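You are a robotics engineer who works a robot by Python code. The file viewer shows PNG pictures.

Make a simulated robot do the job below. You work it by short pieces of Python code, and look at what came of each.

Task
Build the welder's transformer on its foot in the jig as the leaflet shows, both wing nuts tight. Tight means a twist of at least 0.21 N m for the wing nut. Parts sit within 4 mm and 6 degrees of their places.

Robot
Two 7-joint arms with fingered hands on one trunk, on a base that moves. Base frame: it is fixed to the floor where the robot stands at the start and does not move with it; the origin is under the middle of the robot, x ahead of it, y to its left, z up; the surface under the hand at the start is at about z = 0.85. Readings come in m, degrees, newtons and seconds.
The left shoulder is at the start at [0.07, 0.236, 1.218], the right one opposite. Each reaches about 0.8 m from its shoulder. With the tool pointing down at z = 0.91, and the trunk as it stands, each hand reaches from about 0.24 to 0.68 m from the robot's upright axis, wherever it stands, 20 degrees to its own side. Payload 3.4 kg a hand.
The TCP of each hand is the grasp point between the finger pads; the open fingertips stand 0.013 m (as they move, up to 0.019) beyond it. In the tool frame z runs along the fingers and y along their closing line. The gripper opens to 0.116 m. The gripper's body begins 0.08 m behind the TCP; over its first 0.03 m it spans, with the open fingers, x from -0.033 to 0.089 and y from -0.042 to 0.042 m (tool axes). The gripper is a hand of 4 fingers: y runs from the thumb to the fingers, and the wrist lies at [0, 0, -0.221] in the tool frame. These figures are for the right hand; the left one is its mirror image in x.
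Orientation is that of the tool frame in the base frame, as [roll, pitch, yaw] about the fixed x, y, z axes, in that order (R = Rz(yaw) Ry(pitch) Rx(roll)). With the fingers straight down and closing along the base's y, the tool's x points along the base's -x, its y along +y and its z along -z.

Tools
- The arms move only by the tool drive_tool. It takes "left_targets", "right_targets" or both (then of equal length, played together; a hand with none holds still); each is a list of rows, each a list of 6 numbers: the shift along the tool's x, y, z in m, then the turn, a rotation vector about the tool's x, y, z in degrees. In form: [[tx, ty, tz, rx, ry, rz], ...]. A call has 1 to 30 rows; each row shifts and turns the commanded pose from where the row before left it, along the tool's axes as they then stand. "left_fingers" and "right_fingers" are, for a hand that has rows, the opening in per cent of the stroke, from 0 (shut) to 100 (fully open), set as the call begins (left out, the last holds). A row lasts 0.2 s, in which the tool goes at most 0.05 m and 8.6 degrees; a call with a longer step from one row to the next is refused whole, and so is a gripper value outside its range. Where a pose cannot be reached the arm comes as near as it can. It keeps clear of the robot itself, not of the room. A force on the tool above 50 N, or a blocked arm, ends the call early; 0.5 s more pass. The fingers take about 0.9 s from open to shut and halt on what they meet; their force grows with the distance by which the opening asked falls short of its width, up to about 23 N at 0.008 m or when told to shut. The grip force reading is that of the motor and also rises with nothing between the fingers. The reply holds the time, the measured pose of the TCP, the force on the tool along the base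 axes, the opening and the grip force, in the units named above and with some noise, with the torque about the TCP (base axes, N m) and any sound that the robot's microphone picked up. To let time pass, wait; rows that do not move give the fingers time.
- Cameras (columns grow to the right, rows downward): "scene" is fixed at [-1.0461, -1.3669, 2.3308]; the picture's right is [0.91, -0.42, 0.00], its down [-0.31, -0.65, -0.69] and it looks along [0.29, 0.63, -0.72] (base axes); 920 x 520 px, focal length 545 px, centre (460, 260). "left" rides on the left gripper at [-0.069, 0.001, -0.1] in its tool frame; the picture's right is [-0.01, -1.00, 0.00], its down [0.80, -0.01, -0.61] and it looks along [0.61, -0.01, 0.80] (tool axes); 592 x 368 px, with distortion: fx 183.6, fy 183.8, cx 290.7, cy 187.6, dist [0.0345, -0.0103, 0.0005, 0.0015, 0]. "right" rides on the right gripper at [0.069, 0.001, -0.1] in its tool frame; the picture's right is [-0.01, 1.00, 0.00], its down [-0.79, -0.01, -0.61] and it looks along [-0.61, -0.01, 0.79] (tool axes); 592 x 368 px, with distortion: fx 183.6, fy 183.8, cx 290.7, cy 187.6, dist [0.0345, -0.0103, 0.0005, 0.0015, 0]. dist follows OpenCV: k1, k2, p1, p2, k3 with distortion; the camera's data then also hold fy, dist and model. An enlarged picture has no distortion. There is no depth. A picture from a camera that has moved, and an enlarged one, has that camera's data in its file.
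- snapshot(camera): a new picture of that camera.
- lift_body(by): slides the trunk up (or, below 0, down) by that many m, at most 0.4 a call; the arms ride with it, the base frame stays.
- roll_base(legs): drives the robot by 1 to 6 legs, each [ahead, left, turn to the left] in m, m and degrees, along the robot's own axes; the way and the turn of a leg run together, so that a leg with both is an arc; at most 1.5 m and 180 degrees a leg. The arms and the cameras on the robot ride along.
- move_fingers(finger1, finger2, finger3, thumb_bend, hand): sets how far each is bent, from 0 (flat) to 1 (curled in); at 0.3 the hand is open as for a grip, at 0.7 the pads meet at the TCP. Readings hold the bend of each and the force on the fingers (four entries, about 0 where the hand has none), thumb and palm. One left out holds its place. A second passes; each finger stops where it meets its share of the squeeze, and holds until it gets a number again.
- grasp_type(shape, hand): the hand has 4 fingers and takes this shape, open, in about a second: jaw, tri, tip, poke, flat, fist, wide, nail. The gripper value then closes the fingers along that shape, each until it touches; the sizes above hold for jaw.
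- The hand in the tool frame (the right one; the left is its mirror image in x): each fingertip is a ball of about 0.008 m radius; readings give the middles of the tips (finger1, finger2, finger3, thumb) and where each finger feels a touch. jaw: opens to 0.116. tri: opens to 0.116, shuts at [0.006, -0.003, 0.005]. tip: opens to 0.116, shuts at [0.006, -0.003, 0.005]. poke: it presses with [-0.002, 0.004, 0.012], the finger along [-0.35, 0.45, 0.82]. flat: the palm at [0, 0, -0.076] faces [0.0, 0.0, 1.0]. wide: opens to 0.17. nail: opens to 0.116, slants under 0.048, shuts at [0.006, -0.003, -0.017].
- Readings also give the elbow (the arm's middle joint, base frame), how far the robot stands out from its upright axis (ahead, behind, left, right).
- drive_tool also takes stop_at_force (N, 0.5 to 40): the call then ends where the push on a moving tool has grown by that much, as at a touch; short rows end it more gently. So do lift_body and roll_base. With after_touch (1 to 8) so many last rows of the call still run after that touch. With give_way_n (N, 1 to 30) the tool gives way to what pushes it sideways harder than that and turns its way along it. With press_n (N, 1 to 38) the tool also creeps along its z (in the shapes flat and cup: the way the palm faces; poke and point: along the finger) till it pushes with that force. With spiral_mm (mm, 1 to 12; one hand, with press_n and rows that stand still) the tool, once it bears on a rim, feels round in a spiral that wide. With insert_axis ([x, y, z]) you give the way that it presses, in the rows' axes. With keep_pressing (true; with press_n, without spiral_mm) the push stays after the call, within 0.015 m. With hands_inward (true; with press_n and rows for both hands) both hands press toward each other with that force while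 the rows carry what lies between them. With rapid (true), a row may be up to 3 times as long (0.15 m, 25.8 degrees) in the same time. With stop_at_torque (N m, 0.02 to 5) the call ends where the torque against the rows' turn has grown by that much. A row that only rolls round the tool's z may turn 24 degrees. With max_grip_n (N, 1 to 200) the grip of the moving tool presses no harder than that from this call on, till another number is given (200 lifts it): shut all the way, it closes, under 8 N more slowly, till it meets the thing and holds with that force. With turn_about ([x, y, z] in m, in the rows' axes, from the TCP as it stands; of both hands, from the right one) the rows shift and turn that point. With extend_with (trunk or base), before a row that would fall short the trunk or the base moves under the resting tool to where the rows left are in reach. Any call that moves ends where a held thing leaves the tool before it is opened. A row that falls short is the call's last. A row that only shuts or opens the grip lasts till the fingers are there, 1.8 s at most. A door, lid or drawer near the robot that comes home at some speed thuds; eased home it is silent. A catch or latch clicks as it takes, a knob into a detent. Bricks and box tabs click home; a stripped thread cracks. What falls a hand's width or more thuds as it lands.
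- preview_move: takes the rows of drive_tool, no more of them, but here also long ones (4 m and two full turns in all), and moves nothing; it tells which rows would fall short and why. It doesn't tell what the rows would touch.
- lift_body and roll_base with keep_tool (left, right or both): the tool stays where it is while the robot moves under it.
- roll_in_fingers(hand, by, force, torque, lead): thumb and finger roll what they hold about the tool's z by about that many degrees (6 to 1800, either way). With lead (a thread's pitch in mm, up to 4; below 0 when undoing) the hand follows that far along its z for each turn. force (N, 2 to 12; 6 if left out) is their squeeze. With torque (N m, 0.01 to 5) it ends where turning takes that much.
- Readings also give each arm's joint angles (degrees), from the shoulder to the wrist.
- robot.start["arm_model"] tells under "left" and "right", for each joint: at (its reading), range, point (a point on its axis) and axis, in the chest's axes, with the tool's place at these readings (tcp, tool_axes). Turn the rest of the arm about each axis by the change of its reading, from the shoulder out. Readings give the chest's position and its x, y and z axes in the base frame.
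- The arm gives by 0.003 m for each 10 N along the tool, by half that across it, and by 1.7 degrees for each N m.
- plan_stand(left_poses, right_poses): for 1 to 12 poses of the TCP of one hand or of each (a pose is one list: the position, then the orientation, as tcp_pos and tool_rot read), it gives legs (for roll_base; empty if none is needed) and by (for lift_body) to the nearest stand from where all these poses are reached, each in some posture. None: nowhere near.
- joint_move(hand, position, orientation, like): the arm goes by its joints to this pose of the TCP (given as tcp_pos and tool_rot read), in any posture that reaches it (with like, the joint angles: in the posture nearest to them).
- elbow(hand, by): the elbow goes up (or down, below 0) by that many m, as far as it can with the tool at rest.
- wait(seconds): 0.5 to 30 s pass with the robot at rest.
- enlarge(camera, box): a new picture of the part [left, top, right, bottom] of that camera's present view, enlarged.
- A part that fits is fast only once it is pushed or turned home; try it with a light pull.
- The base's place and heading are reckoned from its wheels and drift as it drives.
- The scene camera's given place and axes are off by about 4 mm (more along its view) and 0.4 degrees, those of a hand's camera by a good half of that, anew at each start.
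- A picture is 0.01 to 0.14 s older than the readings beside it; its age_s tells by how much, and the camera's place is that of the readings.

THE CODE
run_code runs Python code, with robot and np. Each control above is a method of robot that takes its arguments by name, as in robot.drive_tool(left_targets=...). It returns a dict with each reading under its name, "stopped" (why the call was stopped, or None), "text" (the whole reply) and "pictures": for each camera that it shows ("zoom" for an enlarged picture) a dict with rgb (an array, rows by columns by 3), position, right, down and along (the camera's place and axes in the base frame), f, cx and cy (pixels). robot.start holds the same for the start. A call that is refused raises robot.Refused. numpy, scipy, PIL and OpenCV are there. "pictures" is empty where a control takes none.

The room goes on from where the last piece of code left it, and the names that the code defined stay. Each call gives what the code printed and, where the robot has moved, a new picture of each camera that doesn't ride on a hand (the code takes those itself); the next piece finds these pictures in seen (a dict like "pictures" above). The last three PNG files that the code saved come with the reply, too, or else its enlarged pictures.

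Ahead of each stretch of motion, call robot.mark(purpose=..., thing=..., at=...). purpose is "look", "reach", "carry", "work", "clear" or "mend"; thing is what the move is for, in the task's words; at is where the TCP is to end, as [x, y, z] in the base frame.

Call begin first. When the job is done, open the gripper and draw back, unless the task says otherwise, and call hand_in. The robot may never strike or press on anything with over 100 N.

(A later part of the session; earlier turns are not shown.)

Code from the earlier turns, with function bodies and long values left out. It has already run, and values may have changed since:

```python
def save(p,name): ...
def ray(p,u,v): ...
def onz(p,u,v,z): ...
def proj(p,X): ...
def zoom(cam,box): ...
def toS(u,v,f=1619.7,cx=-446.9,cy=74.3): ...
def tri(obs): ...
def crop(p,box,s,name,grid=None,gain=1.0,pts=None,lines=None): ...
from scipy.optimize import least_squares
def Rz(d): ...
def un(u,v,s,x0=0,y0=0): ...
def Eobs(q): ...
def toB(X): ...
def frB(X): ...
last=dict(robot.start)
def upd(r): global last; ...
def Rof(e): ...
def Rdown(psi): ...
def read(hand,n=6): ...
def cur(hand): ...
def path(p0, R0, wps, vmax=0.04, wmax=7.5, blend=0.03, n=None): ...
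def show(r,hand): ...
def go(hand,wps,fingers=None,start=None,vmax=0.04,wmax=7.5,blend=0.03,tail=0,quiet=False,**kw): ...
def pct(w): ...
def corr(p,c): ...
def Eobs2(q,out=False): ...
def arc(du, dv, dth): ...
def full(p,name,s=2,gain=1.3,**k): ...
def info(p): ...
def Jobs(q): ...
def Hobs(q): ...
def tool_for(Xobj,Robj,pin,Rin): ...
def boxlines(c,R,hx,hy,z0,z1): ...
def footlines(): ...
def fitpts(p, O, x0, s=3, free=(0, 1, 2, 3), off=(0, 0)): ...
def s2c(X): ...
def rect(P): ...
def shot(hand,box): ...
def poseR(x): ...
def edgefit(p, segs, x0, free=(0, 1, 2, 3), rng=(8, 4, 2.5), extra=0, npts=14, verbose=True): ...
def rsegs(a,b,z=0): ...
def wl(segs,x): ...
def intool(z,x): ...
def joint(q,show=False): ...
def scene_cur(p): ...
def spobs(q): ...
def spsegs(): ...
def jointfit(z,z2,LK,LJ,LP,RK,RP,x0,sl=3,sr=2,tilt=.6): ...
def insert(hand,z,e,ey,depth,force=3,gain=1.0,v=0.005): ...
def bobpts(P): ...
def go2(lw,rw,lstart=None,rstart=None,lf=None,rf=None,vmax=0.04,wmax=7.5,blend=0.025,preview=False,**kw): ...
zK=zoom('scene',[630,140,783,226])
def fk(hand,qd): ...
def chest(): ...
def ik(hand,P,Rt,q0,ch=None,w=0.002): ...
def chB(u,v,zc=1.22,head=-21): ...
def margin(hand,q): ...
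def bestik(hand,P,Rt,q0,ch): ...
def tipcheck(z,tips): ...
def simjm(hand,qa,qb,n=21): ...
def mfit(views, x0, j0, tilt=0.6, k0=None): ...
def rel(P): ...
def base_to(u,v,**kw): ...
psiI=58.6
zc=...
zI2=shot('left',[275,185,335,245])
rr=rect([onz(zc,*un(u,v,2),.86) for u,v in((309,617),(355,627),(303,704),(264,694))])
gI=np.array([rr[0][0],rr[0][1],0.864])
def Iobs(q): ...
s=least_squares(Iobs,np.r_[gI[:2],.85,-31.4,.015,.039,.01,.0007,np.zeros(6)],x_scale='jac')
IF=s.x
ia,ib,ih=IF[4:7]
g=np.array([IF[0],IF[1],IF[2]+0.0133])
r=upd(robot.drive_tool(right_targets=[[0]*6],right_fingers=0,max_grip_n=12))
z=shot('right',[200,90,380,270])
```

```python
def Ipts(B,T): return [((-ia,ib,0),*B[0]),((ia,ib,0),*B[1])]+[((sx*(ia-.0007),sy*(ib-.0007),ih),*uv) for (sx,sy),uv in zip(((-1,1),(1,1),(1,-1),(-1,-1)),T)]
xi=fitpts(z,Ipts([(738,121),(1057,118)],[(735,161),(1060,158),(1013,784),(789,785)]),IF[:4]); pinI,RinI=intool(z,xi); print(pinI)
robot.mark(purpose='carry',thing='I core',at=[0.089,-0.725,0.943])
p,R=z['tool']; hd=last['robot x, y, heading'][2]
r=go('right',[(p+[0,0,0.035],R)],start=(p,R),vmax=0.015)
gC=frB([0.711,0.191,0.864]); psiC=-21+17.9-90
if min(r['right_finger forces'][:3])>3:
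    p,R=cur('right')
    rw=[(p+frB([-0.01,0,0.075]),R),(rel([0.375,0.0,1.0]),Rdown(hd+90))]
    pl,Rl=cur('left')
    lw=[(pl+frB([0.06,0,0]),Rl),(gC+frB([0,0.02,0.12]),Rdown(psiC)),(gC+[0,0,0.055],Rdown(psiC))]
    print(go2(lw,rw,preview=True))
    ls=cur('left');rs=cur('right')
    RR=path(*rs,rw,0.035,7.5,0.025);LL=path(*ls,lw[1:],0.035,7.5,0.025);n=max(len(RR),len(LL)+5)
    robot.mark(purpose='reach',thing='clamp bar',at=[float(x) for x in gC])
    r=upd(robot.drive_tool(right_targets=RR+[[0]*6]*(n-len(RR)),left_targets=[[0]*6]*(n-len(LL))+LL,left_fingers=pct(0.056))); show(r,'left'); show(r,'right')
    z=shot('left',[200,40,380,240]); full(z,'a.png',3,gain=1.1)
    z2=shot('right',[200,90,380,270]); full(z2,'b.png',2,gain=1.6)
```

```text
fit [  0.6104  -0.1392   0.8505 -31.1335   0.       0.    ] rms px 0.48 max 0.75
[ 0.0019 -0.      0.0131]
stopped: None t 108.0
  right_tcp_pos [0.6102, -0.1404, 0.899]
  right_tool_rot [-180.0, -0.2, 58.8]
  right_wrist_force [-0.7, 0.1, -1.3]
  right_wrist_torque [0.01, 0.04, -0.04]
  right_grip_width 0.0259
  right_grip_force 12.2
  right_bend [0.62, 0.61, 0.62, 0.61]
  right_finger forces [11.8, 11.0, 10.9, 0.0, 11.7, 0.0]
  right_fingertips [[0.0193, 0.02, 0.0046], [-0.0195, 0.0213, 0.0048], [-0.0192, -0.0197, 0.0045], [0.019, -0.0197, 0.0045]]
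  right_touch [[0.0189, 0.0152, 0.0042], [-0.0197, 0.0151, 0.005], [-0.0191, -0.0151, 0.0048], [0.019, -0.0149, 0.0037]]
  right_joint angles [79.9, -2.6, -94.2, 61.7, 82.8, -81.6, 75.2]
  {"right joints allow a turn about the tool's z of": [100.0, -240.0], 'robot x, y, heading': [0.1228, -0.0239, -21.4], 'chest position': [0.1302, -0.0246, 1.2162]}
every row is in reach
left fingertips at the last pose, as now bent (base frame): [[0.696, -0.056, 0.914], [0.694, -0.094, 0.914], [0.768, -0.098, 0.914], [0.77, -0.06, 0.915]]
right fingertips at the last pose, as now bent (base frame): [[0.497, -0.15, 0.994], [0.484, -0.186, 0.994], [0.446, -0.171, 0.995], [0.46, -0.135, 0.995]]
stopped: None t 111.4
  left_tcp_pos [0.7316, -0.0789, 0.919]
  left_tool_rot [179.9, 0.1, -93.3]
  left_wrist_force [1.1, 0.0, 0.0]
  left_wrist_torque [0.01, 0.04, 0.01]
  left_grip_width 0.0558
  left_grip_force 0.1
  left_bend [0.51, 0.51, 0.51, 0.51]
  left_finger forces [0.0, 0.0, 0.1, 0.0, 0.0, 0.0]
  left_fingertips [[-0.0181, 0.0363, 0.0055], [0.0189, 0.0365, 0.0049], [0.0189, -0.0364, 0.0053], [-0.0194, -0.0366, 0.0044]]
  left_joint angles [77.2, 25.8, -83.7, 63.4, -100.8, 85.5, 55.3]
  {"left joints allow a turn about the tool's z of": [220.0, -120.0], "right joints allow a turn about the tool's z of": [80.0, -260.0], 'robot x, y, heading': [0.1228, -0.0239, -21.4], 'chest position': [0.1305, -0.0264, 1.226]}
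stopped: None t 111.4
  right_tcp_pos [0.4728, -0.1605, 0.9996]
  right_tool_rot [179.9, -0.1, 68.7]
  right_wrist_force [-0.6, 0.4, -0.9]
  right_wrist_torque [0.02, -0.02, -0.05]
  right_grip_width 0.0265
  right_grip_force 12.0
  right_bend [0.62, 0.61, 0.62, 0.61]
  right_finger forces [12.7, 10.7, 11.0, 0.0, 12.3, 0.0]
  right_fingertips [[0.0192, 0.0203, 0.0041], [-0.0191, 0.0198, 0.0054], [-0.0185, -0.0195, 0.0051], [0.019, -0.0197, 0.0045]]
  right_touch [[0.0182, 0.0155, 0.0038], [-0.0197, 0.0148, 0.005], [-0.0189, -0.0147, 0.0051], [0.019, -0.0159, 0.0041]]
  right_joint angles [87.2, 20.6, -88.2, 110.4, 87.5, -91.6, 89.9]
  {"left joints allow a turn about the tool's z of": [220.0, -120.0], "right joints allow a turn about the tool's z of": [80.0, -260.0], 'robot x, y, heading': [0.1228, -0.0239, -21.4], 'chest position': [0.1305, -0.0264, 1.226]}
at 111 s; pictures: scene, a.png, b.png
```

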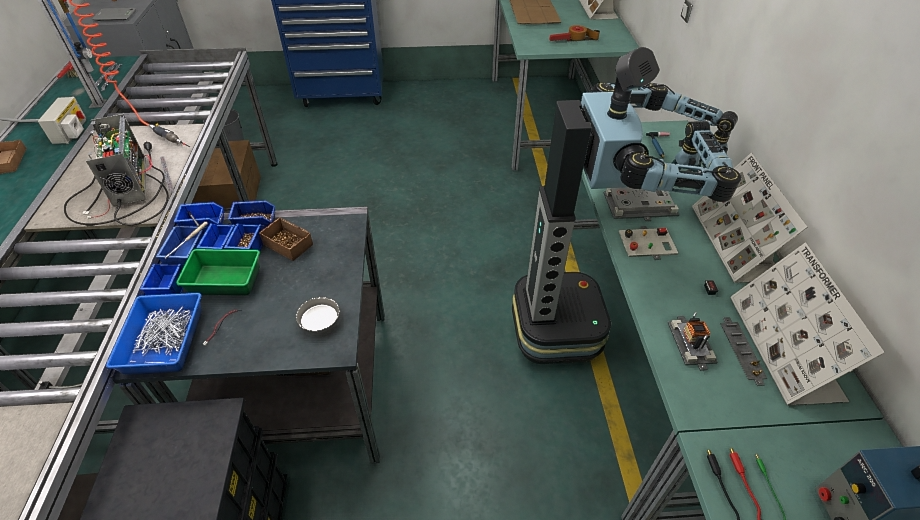

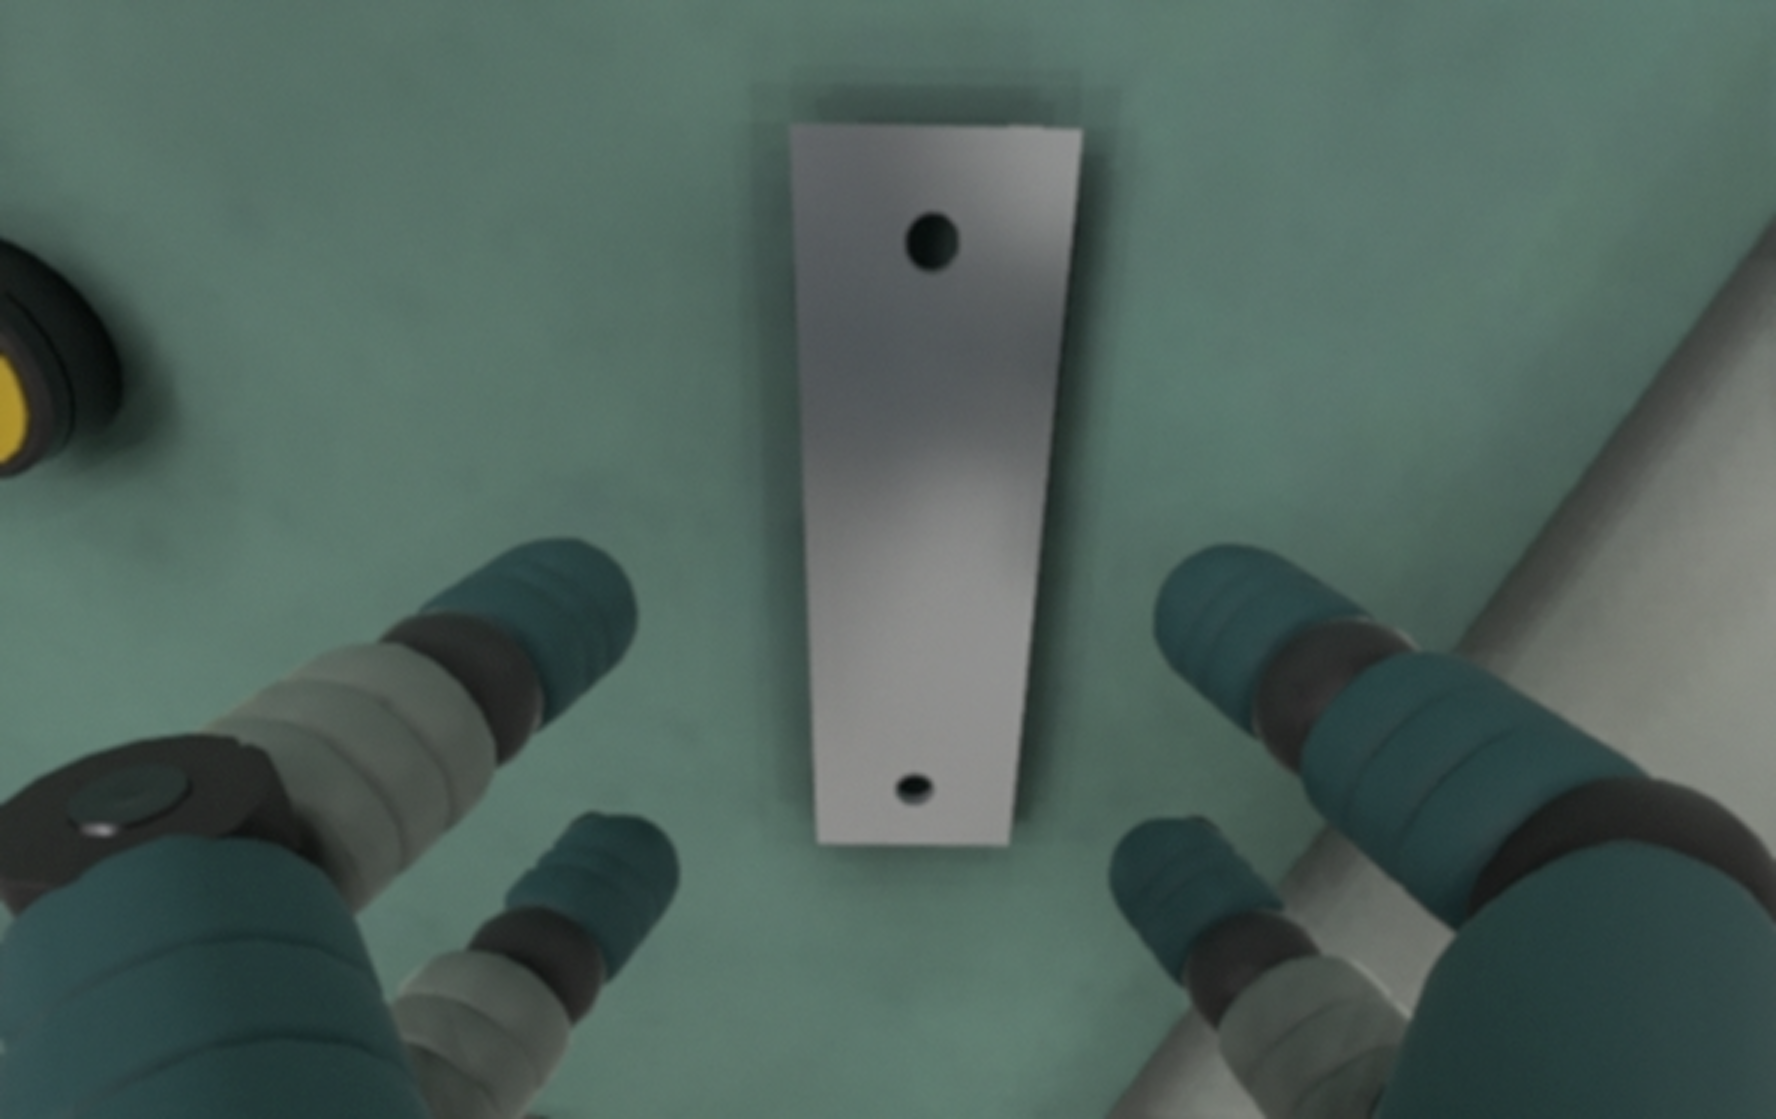

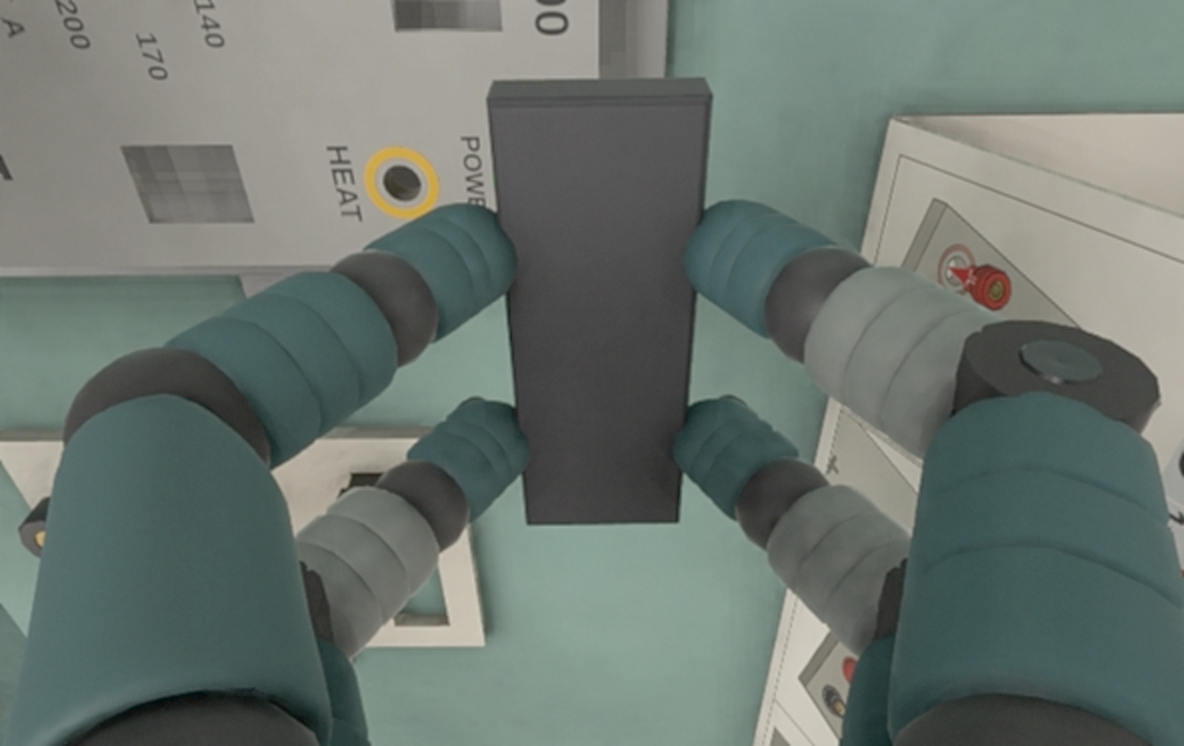

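```python
def Cobs(q):
    x=np.r_[q[:4],0,0];a,b=q[4:6];W=lambda *X:poseR(x)@np.array(X)+x[:3];res=[]
    for X,u,v in((W(-a,b,0),789,124),(W(a,b,0),1083,129),(W(a,-b,0),1009,846),(W(-a,-b,0),817,843),(W(0,.0449,0),932,241),(W(0,-.0449,0),914,789)): res+=list(proj(z,X)[0]-un(u,v,3))
    return np.array(res)
s=least_squares(Cobs,np.r_[gC[:2],.863,-3,.019,.058],x_scale='jac');CF=s.x;print(CF,s.fun.std(),toB(CF[:3]))
print('hole dia',np.linalg.norm(onz(z,*un(905,241,3),CF[2])-onz(z,*un(959,241,3),CF[2])))
print('wall',toB(onz(z,*un(1460,640,3),.85)))
crop(zK,(360,160,540,300),8,'a.png',gain=1.3)
zc2=shot('right',[400,0,592,120]); full(zc2,'b.png',2)
```

```text
[ 0.7361 -0.0757  0.8614 -3.6765  0.0185  0.0577] 0.1818445894073867 [0.7143 0.1931 0.8614]
hole dia 0.007171200217925176
wall [0.8125 0.2045 0.85  ]
at 111 s; pictures: a.png, b.png
```

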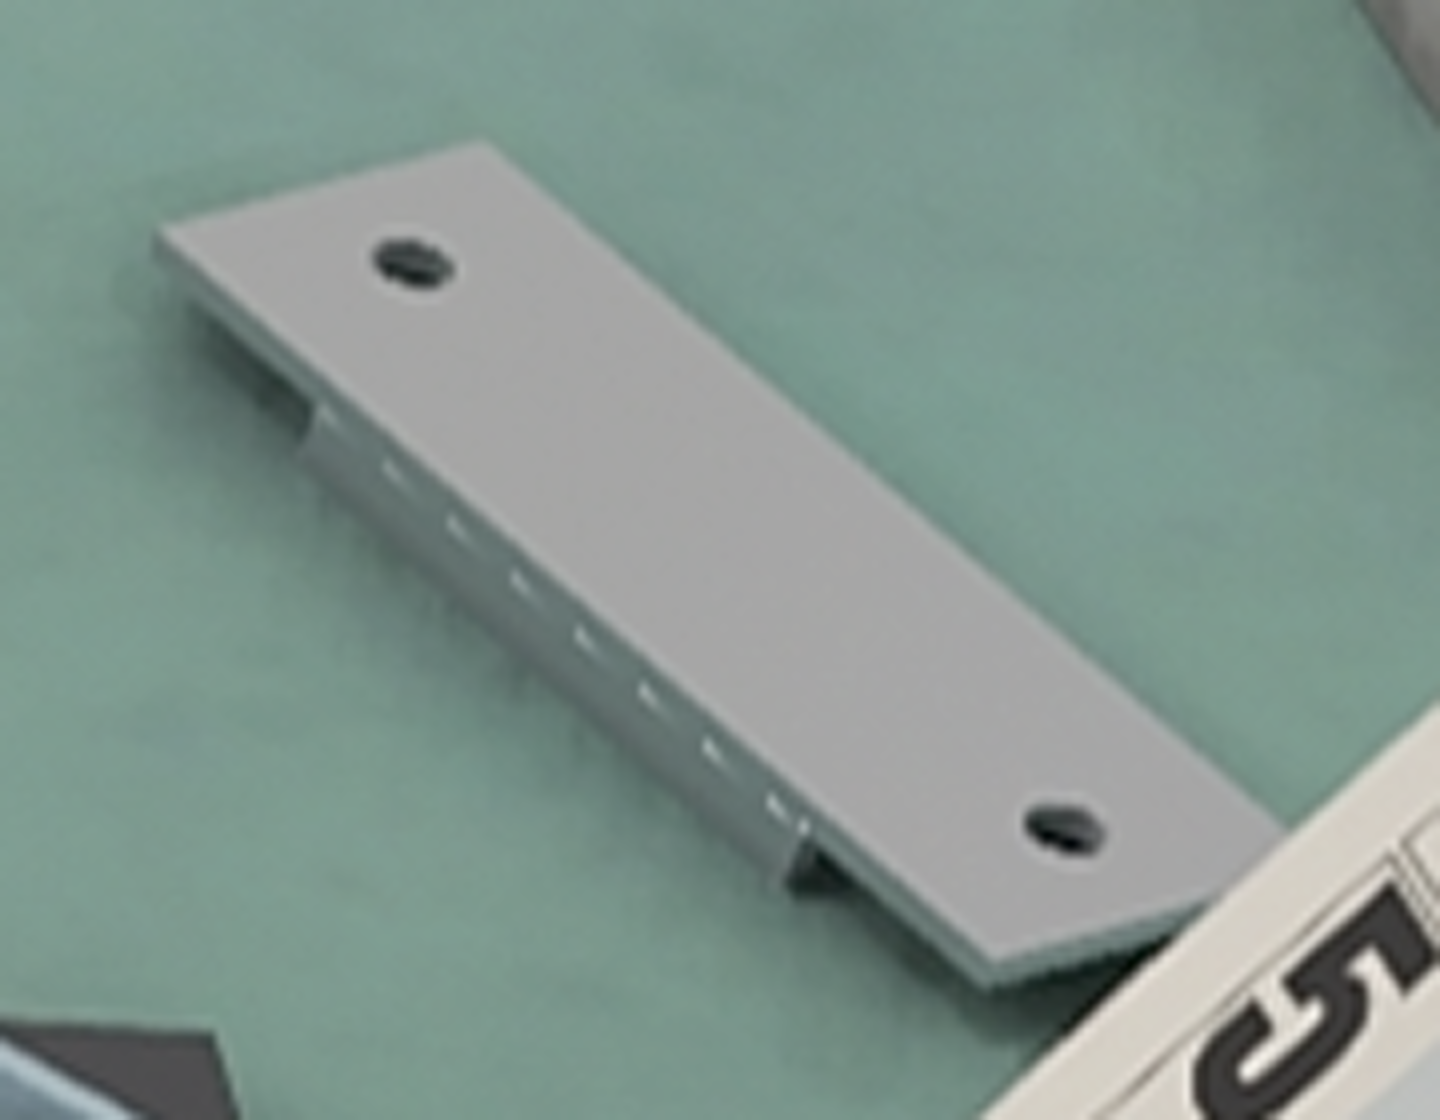

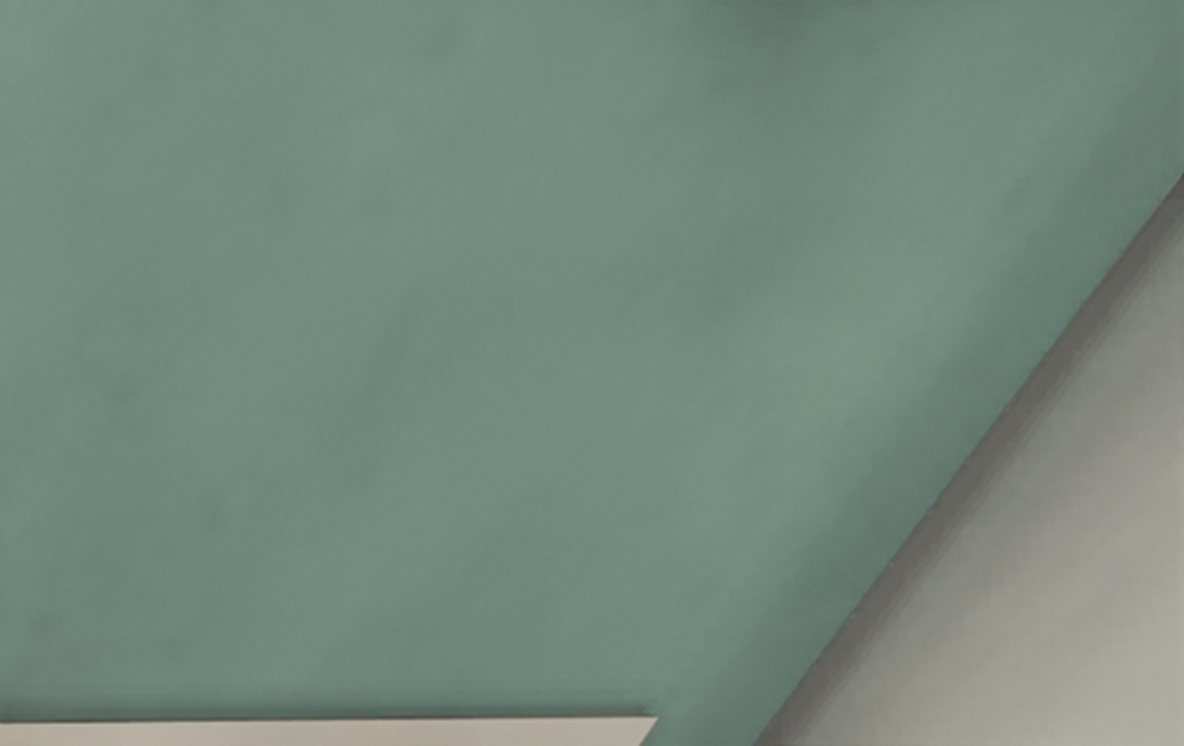

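```python
ka,kb=CF[4:6]
g=np.array([CF[0],CF[1],CF[2]+0.0028])
r=go('left',[(g+[0,0,0.008],Rdown(CF[3]-90)),(g,Rdown(CF[3]-90))],start=z['tool'],vmax=0.014,blend=.004,stop_at_force=3,quiet=True); print(r['left_tcp_pos'],r['left_wrist_force'],r['stopped'])
r=upd(robot.drive_tool(left_targets=[[0]*6],left_fingers=0,max_grip_n=11)); show(r,'left')
z=shot('left',[200,60,380,270]); 
CSEG=[((-ka,kb,0),(ka,kb,0)),((ka,-kb,0),(-ka,-kb,0)),((ka,kb,0),(ka,.03,0)),((-ka,kb,0),(-ka,.03,0)),((ka,-kb,0),(ka,-.035,0)),((-ka,-kb,0),(-ka,-.035,0))]
xk=edgefit(z,CSEG,CF[:4],rng=(6,3,2)); full(z,'a.png',3,gain=1.1,lines=wl(CSEG,xk)); pinC,RinC=intool(z,xk); print(pinC)
```

```text
[0.7373, -0.0747, 0.8645] [-0.2, -0.6, -0.3] None
stopped: None t 115.8
  left_tcp_pos [0.7373, -0.0746, 0.8642]
  left_tool_rot [179.9, 0.1, -93.3]
  left_wrist_force [0.3, 0.0, 0.1]
  left_mean force [0.06, -0.07, -0.13]
  left_wrist_torque [0.02, 0.02, 0.01]
  left_grip_width 0.0333
  left_grip_force 11.3
  left_bend [0.59, 0.59, 0.59, 0.58]
  left_finger forces [10.0, 9.6, 9.3, 0.1, 10.5, 0.0]
  left_fingertips [[-0.0192, 0.0237, 0.0048], [0.019, 0.024, 0.0046], [0.0187, -0.0246, 0.0041], [-0.0188, -0.023, 0.0043]]
  left_touch [[-0.0194, 0.0187, 0.0048], [0.0191, 0.0201, 0.0033], [0.0186, -0.0183, 0.0042], [-0.0192, -0.0178, 0.0054]]
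  left_joint angles [72.6, 23.1, -85.2, 56.8, -102.5, 79.5, 52.1]
  {"left joints allow a turn about the tool's z of": [220.0, -120.0], 'robot x, y, heading': [0.1228, -0.0239, -21.4], 'chest position': [0.1307, -0.0264, 1.226]}
edgefit [ 0.7371 -0.075   0.8592 -3.0956  0.      0.    ] med 0.25 inl 0.99
[0.0007 0.0007 0.0035]
at 116 s; pictures: scene, a.png
```

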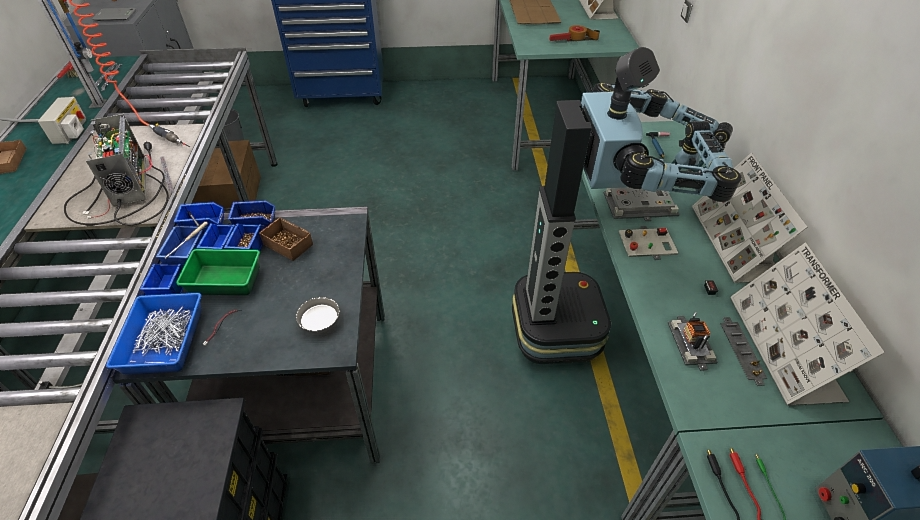

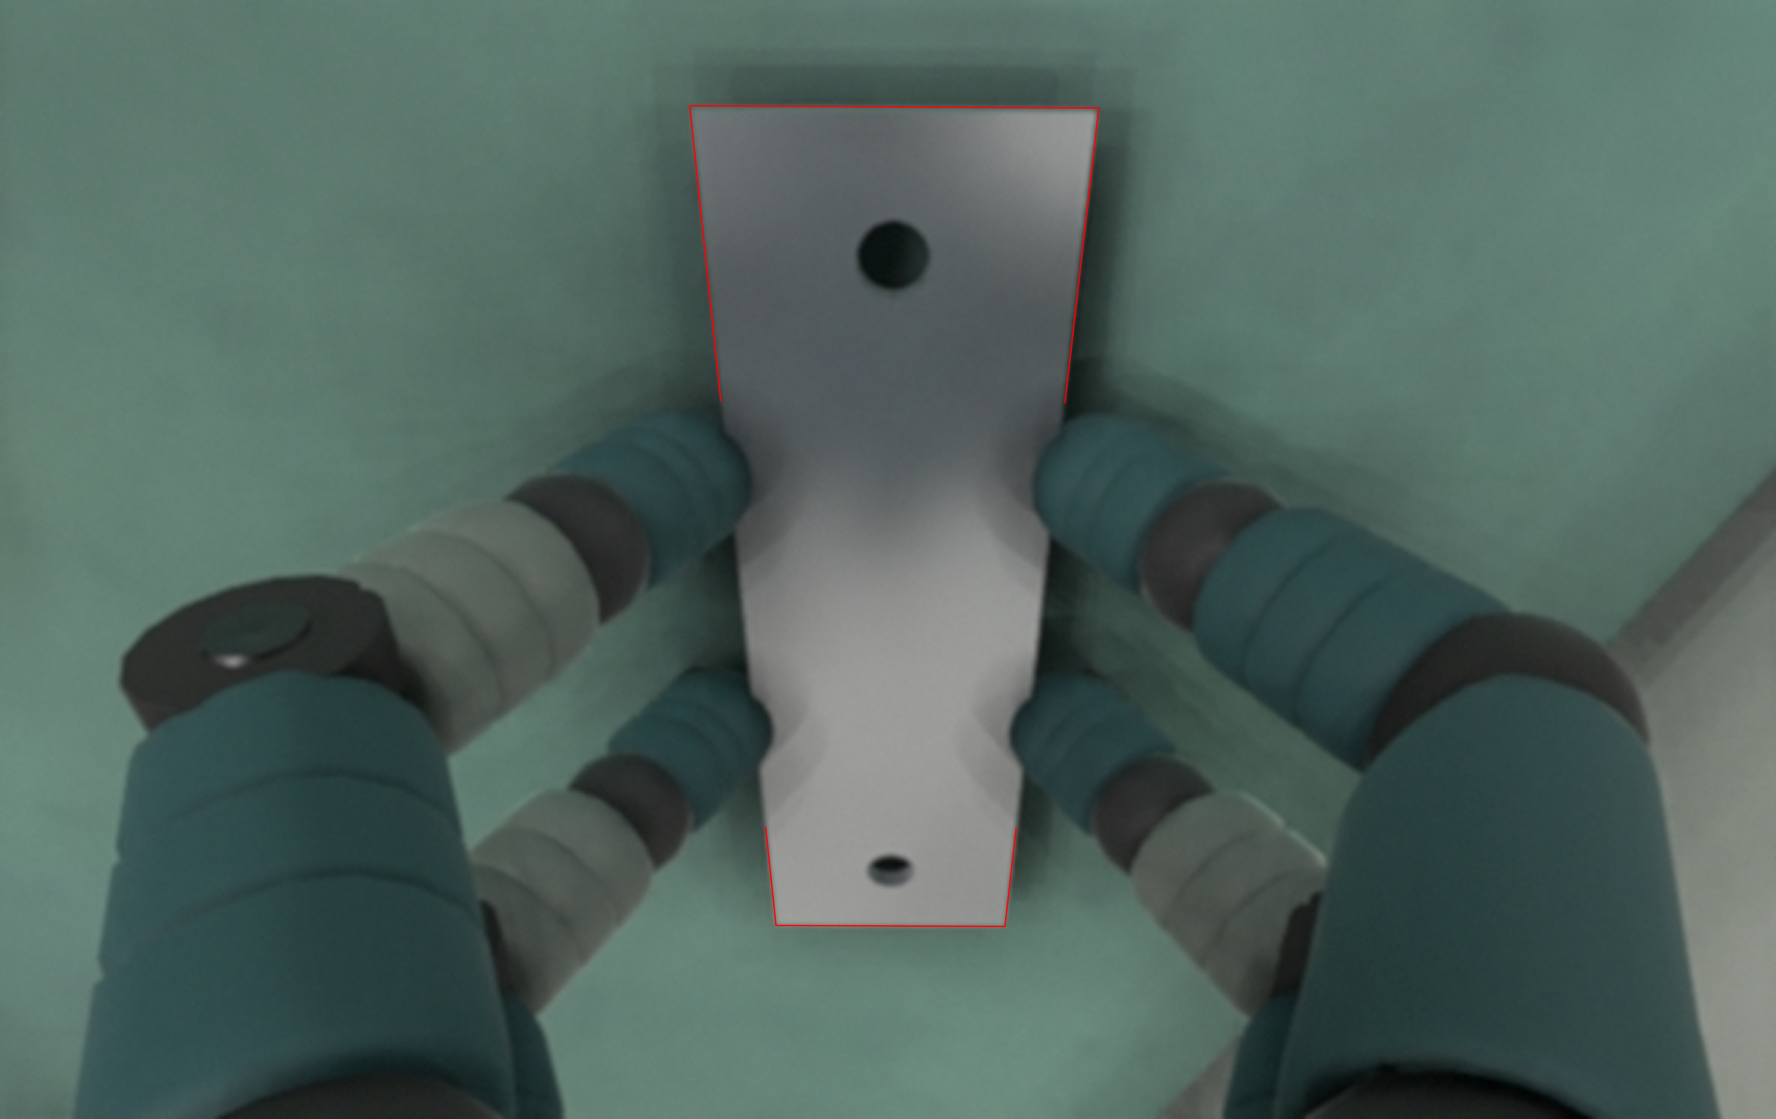

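```python
robot.mark(purpose='carry',thing='clamp bar',at=[0.089,-0.725,0.946])
p,R=z['tool']; hd=last['robot x, y, heading'][2]
r=go('left',[(p+[0,0,0.07],R),(rel([0.385,0.25,1.02]),Rdown(hd-90))],start=(p,R),vmax=0.035)
if min(r['left_finger forces'][:3])>3:
    robot.mark(purpose='carry',thing='I core',at=[0.089,-0.725,0.943])
    r=base_to(-0.032,-0.65); show(r,'right')
    z=shot('right',[200,10,380,250]); full(z,'a.png',3,gain=1.5)
    z2=shot('left',[150,100,430,300]); full(z2,'b.png',2,gain=1.4)
```

```text
stopped: None t 118.4
  left_tcp_pos [0.5707, 0.0693, 1.0213]
  left_tool_rot [-179.8, -0.1, -111.7]
  left_wrist_force [0.0, -0.8, -1.6]
  left_wrist_torque [0.02, 0.04, 0.03]
  left_grip_width 0.0288
  left_grip_force 10.8
  left_bend [0.63, 0.63, 0.62, 0.6]
  left_finger forces [8.1, 7.7, 8.4, 0.0, 9.4, 0.0]
  left_fingertips [[-0.019, 0.0195, 0.0045], [0.019, 0.0193, 0.0035], [0.0192, -0.0204, 0.0044], [-0.0186, -0.0204, 0.0035]]
  left_touch [[-0.0185, 0.013, 0.0052], [0.0192, 0.014, 0.0045], [0.0185, -0.0223, 0.013], [-0.0177, -0.0222, 0.013]]
  left_joint angles [80.6, 70.5, -74.7, 127.7, -88.9, 96.6, 56.3]
  {"left joints allow a turn about the tool's z of": [220.0, -110.0], 'robot x, y, heading': [0.1228, -0.0239, -21.4], 'chest position': [0.13, -0.0264, 1.2175]}
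stopped: None t 122.4
  right_tcp_pos [0.0937, -0.7315, 0.9989]
  right_tool_rot [179.8, 0.0, 68.4]
  right_wrist_force [-0.3, -0.4, -1.4]
  right_wrist_torque [0.0, 0.01, 0.03]
  right_grip_width 0.0264
  right_grip_force 12.0
  right_bend [0.62, 0.61, 0.62, 0.61]
  right_finger forces [13.1, 10.3, 11.0, 0.0, 12.7, 0.0]
  right_fingertips [[0.0192, 0.0203, 0.0041], [-0.0184, 0.0213, 0.0044], [-0.0185, -0.0195, 0.0051], [0.019, -0.0197, 0.0045]]
  right_touch [[0.0189, 0.0152, 0.0034], [-0.0189, 0.0152, 0.0044], [-0.0187, -0.0152, 0.0054], [0.0188, -0.0151, 0.0037]]
  right_joint angles [87.8, 20.6, -87.4, 110.2, 88.5, -92.3, 89.8]
  {'robot x, y, heading': [-0.2513, -0.5961, -21.6], 'chest position': [-0.247, -0.5952, 1.2166]}
at 122 s; pictures: scene, a.png, b.png
```

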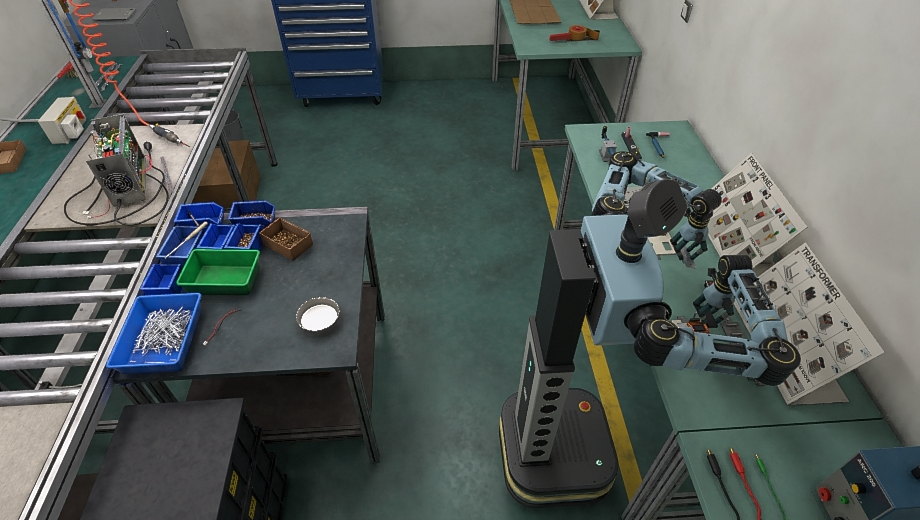

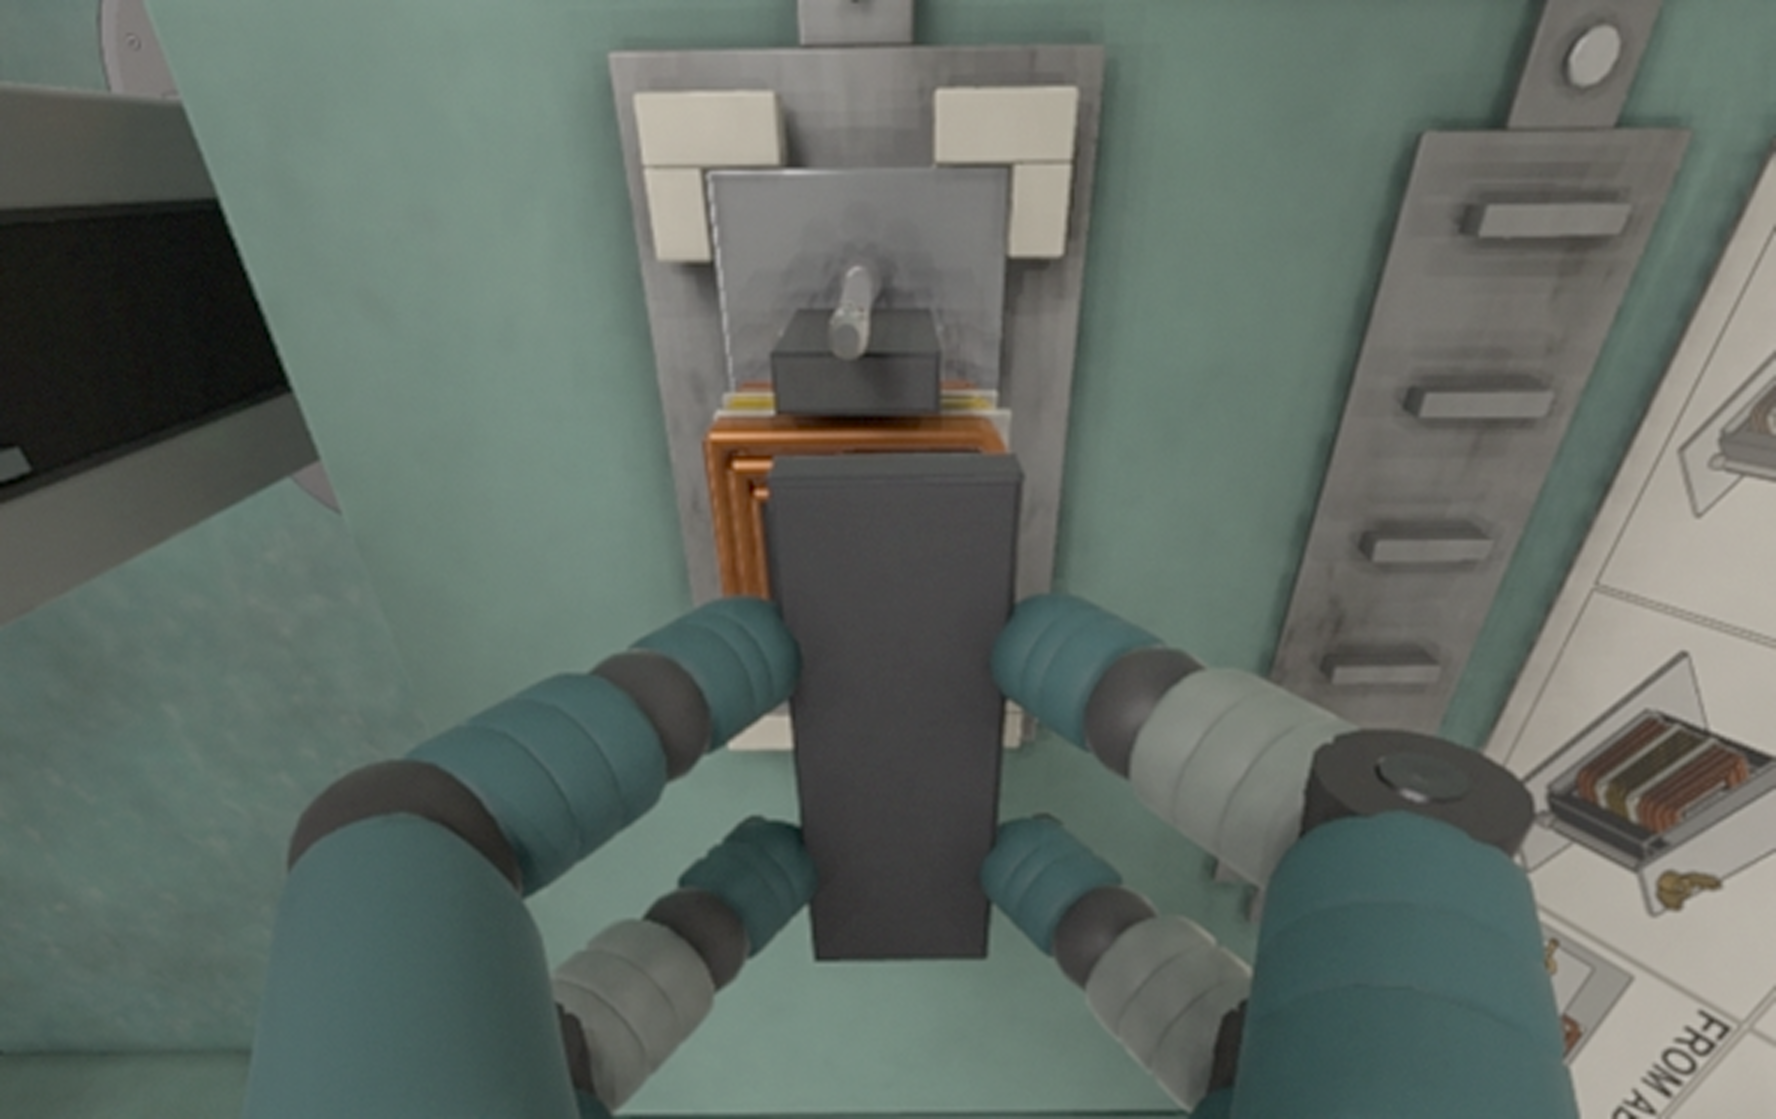

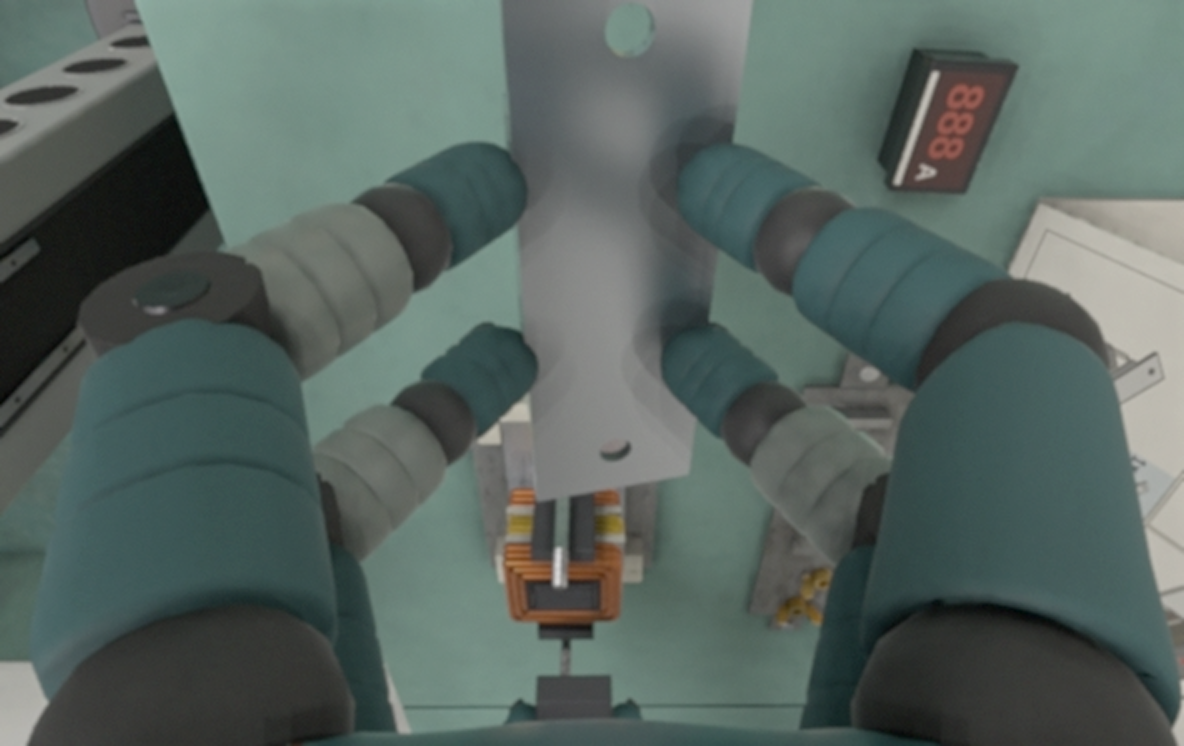

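```python
show(last,'left')
zT=shot('left',[200,60,380,270]); full(zT,'a.png',3,gain=1.2)
z3=zoom('scene',[640,210,793,296]); crop(z3,(150,60,510,480),3,'c.png',gain=1.3)
```

```text
stopped: None t 122.4
  left_tcp_pos [0.1932, -0.5023, 1.0206]
  left_tool_rot [-179.8, -0.2, -111.9]
  left_wrist_force [0.1, -0.1, -0.5]
  left_wrist_torque [0.0, 0.05, 0.01]
  left_grip_width 0.0287
  left_grip_force 11.0
  left_bend [0.62, 0.63, 0.62, 0.6]
  left_finger forces [7.9, 8.2, 9.1, 0.0, 8.8, 0.0]
  left_fingertips [[-0.019, 0.0195, 0.0045], [0.019, 0.0193, 0.0035], [0.0192, -0.0204, 0.0044], [-0.0195, -0.0202, 0.0042]]
  left_joint angles [80.6, 70.5, -74.7, 127.7, -88.9, 96.6, 56.3]
  left_mean force [0.06, -0.07, -0.13]
  left_touch [[-0.0194, 0.0137, 0.0047], [0.0187, 0.014, 0.0053], [0.0193, -0.0217, 0.0135], [-0.0175, -0.0224, 0.0133]]
  {'robot x, y, heading': [-0.2513, -0.5961, -21.6], 'chest position': [-0.247, -0.5952, 1.2166], 'arm_model': {'left': {'at': [100.97, 5.19, -74.73, 64.53, -86.84, 109.19, -28.66], 'range': [[-66.0, 170.0], [-23.0, 147.0], [-147.0, 147.0], [2.0, 144.0], [-164.0, 164.0], [-115.0, 115.0], [-172.0, 172.0]], 'point': [[0.0673, 0.1713, -0.0001], [0.0673, 0.2382, -0.0002], [0.1474, 0.2456, 0.0156], [0.3355, 0.2355, 0.0602], [0.4043, 0.1693, 0.094], [0.4975, -0.0016, 0.1626], [0.4977, -0.0017, 0.1076]], 'axis': [[0.0, -1.0, 0.0017], [-0.1926, 0.0017, 0.9813], [-0.9773, -0.0909, -0.1916], [0.2091, -0.2639, -0.9416], [-0.4518, 0.8279, -0.3324], [0.8775, 0.4796, 0.002], [-0.0036, 0.0024, 1.0]], 'slides': [False, False, False, False, False, False, False], 'tcp': [0.4983, -0.0021, -0.0588], 'tool_axes': [[-1.0, 0.0, -0.0036], [0.0, 1.0, -0.0024], [0.0036, -0.0024, -1.0]]}, 'right': {'at': [-63.92, 77.45, 90.44, 118.5, 97.86, -115.33, -72.34], 'range':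 [[-66.0, 170.0], [-23.0, 147.0], [-147.0, 147.0], [2.0, 144.0], [-164.0, 164.0], [-115.0, 115.0], [-172.0, 172.0]], 'point': [[0.0672, -0.1671, 0.0005], [0.0672, -0.234, 0.0006], [0.0513, -0.3141, -0.0071], [0.0389, -0.5072, -0.0126], [0.1295, -0.508, 0.0328], [0.3069, -0.4511, 0.1216], [0.3071, -0.4513, 0.0666]], 'axis': [[0.0, -1.0, 0.0017], [-0.4416, 0.0015, 0.8972], [-0.1949, -0.9763, -0.0943], [-0.4483, 0.0032, 0.8939], [0.8597, 0.2755, 0.4302], [0.3039, -0.9527, 0.0028], [0.0033, -0.0019, -1.0]], 'slides': [False, False, False, False, False, False, False], 'tcp': [0.3076, -0.4516, -0.0998], 'tool_axes': [[-1.0, -0.0006, -0.0033], [-0.0006, 1.0, -0.0019], [0.0033, -0.0019, -1.0]]}}, "left joints allow a turn about the tool's z of": [220.0, -110.0], 'stopped in row 7 (left hand)': "the force on the tool changed by as much as was asked; the commanded pose now lies on the row's line, as far along as the tool got", 'stopped in row 13 (left hand)': "the force on the tool changed by as much as was asked; the commanded pose now lies on the row's line, as far along as the tool got", 'stopped in row 11 (left hand)': "the force on the tool changed by as much as was asked; the commanded pose now lies on the row's line, as far along as the tool got", 'stopped in row 10 (left hand)': "the force on the tool changed by as much as was asked; the commanded pose now lies on the row's line, as far along as the tool got", "right joints allow a turn about the tool's z of": [80.0, -260.0], 'stopped in row 6 (right hand)': "the force on the tool changed by as much as was asked; the commanded pose now lies on the row's line, as far along as the tool got"}
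at 122 s; pictures: a.png, c.png
```

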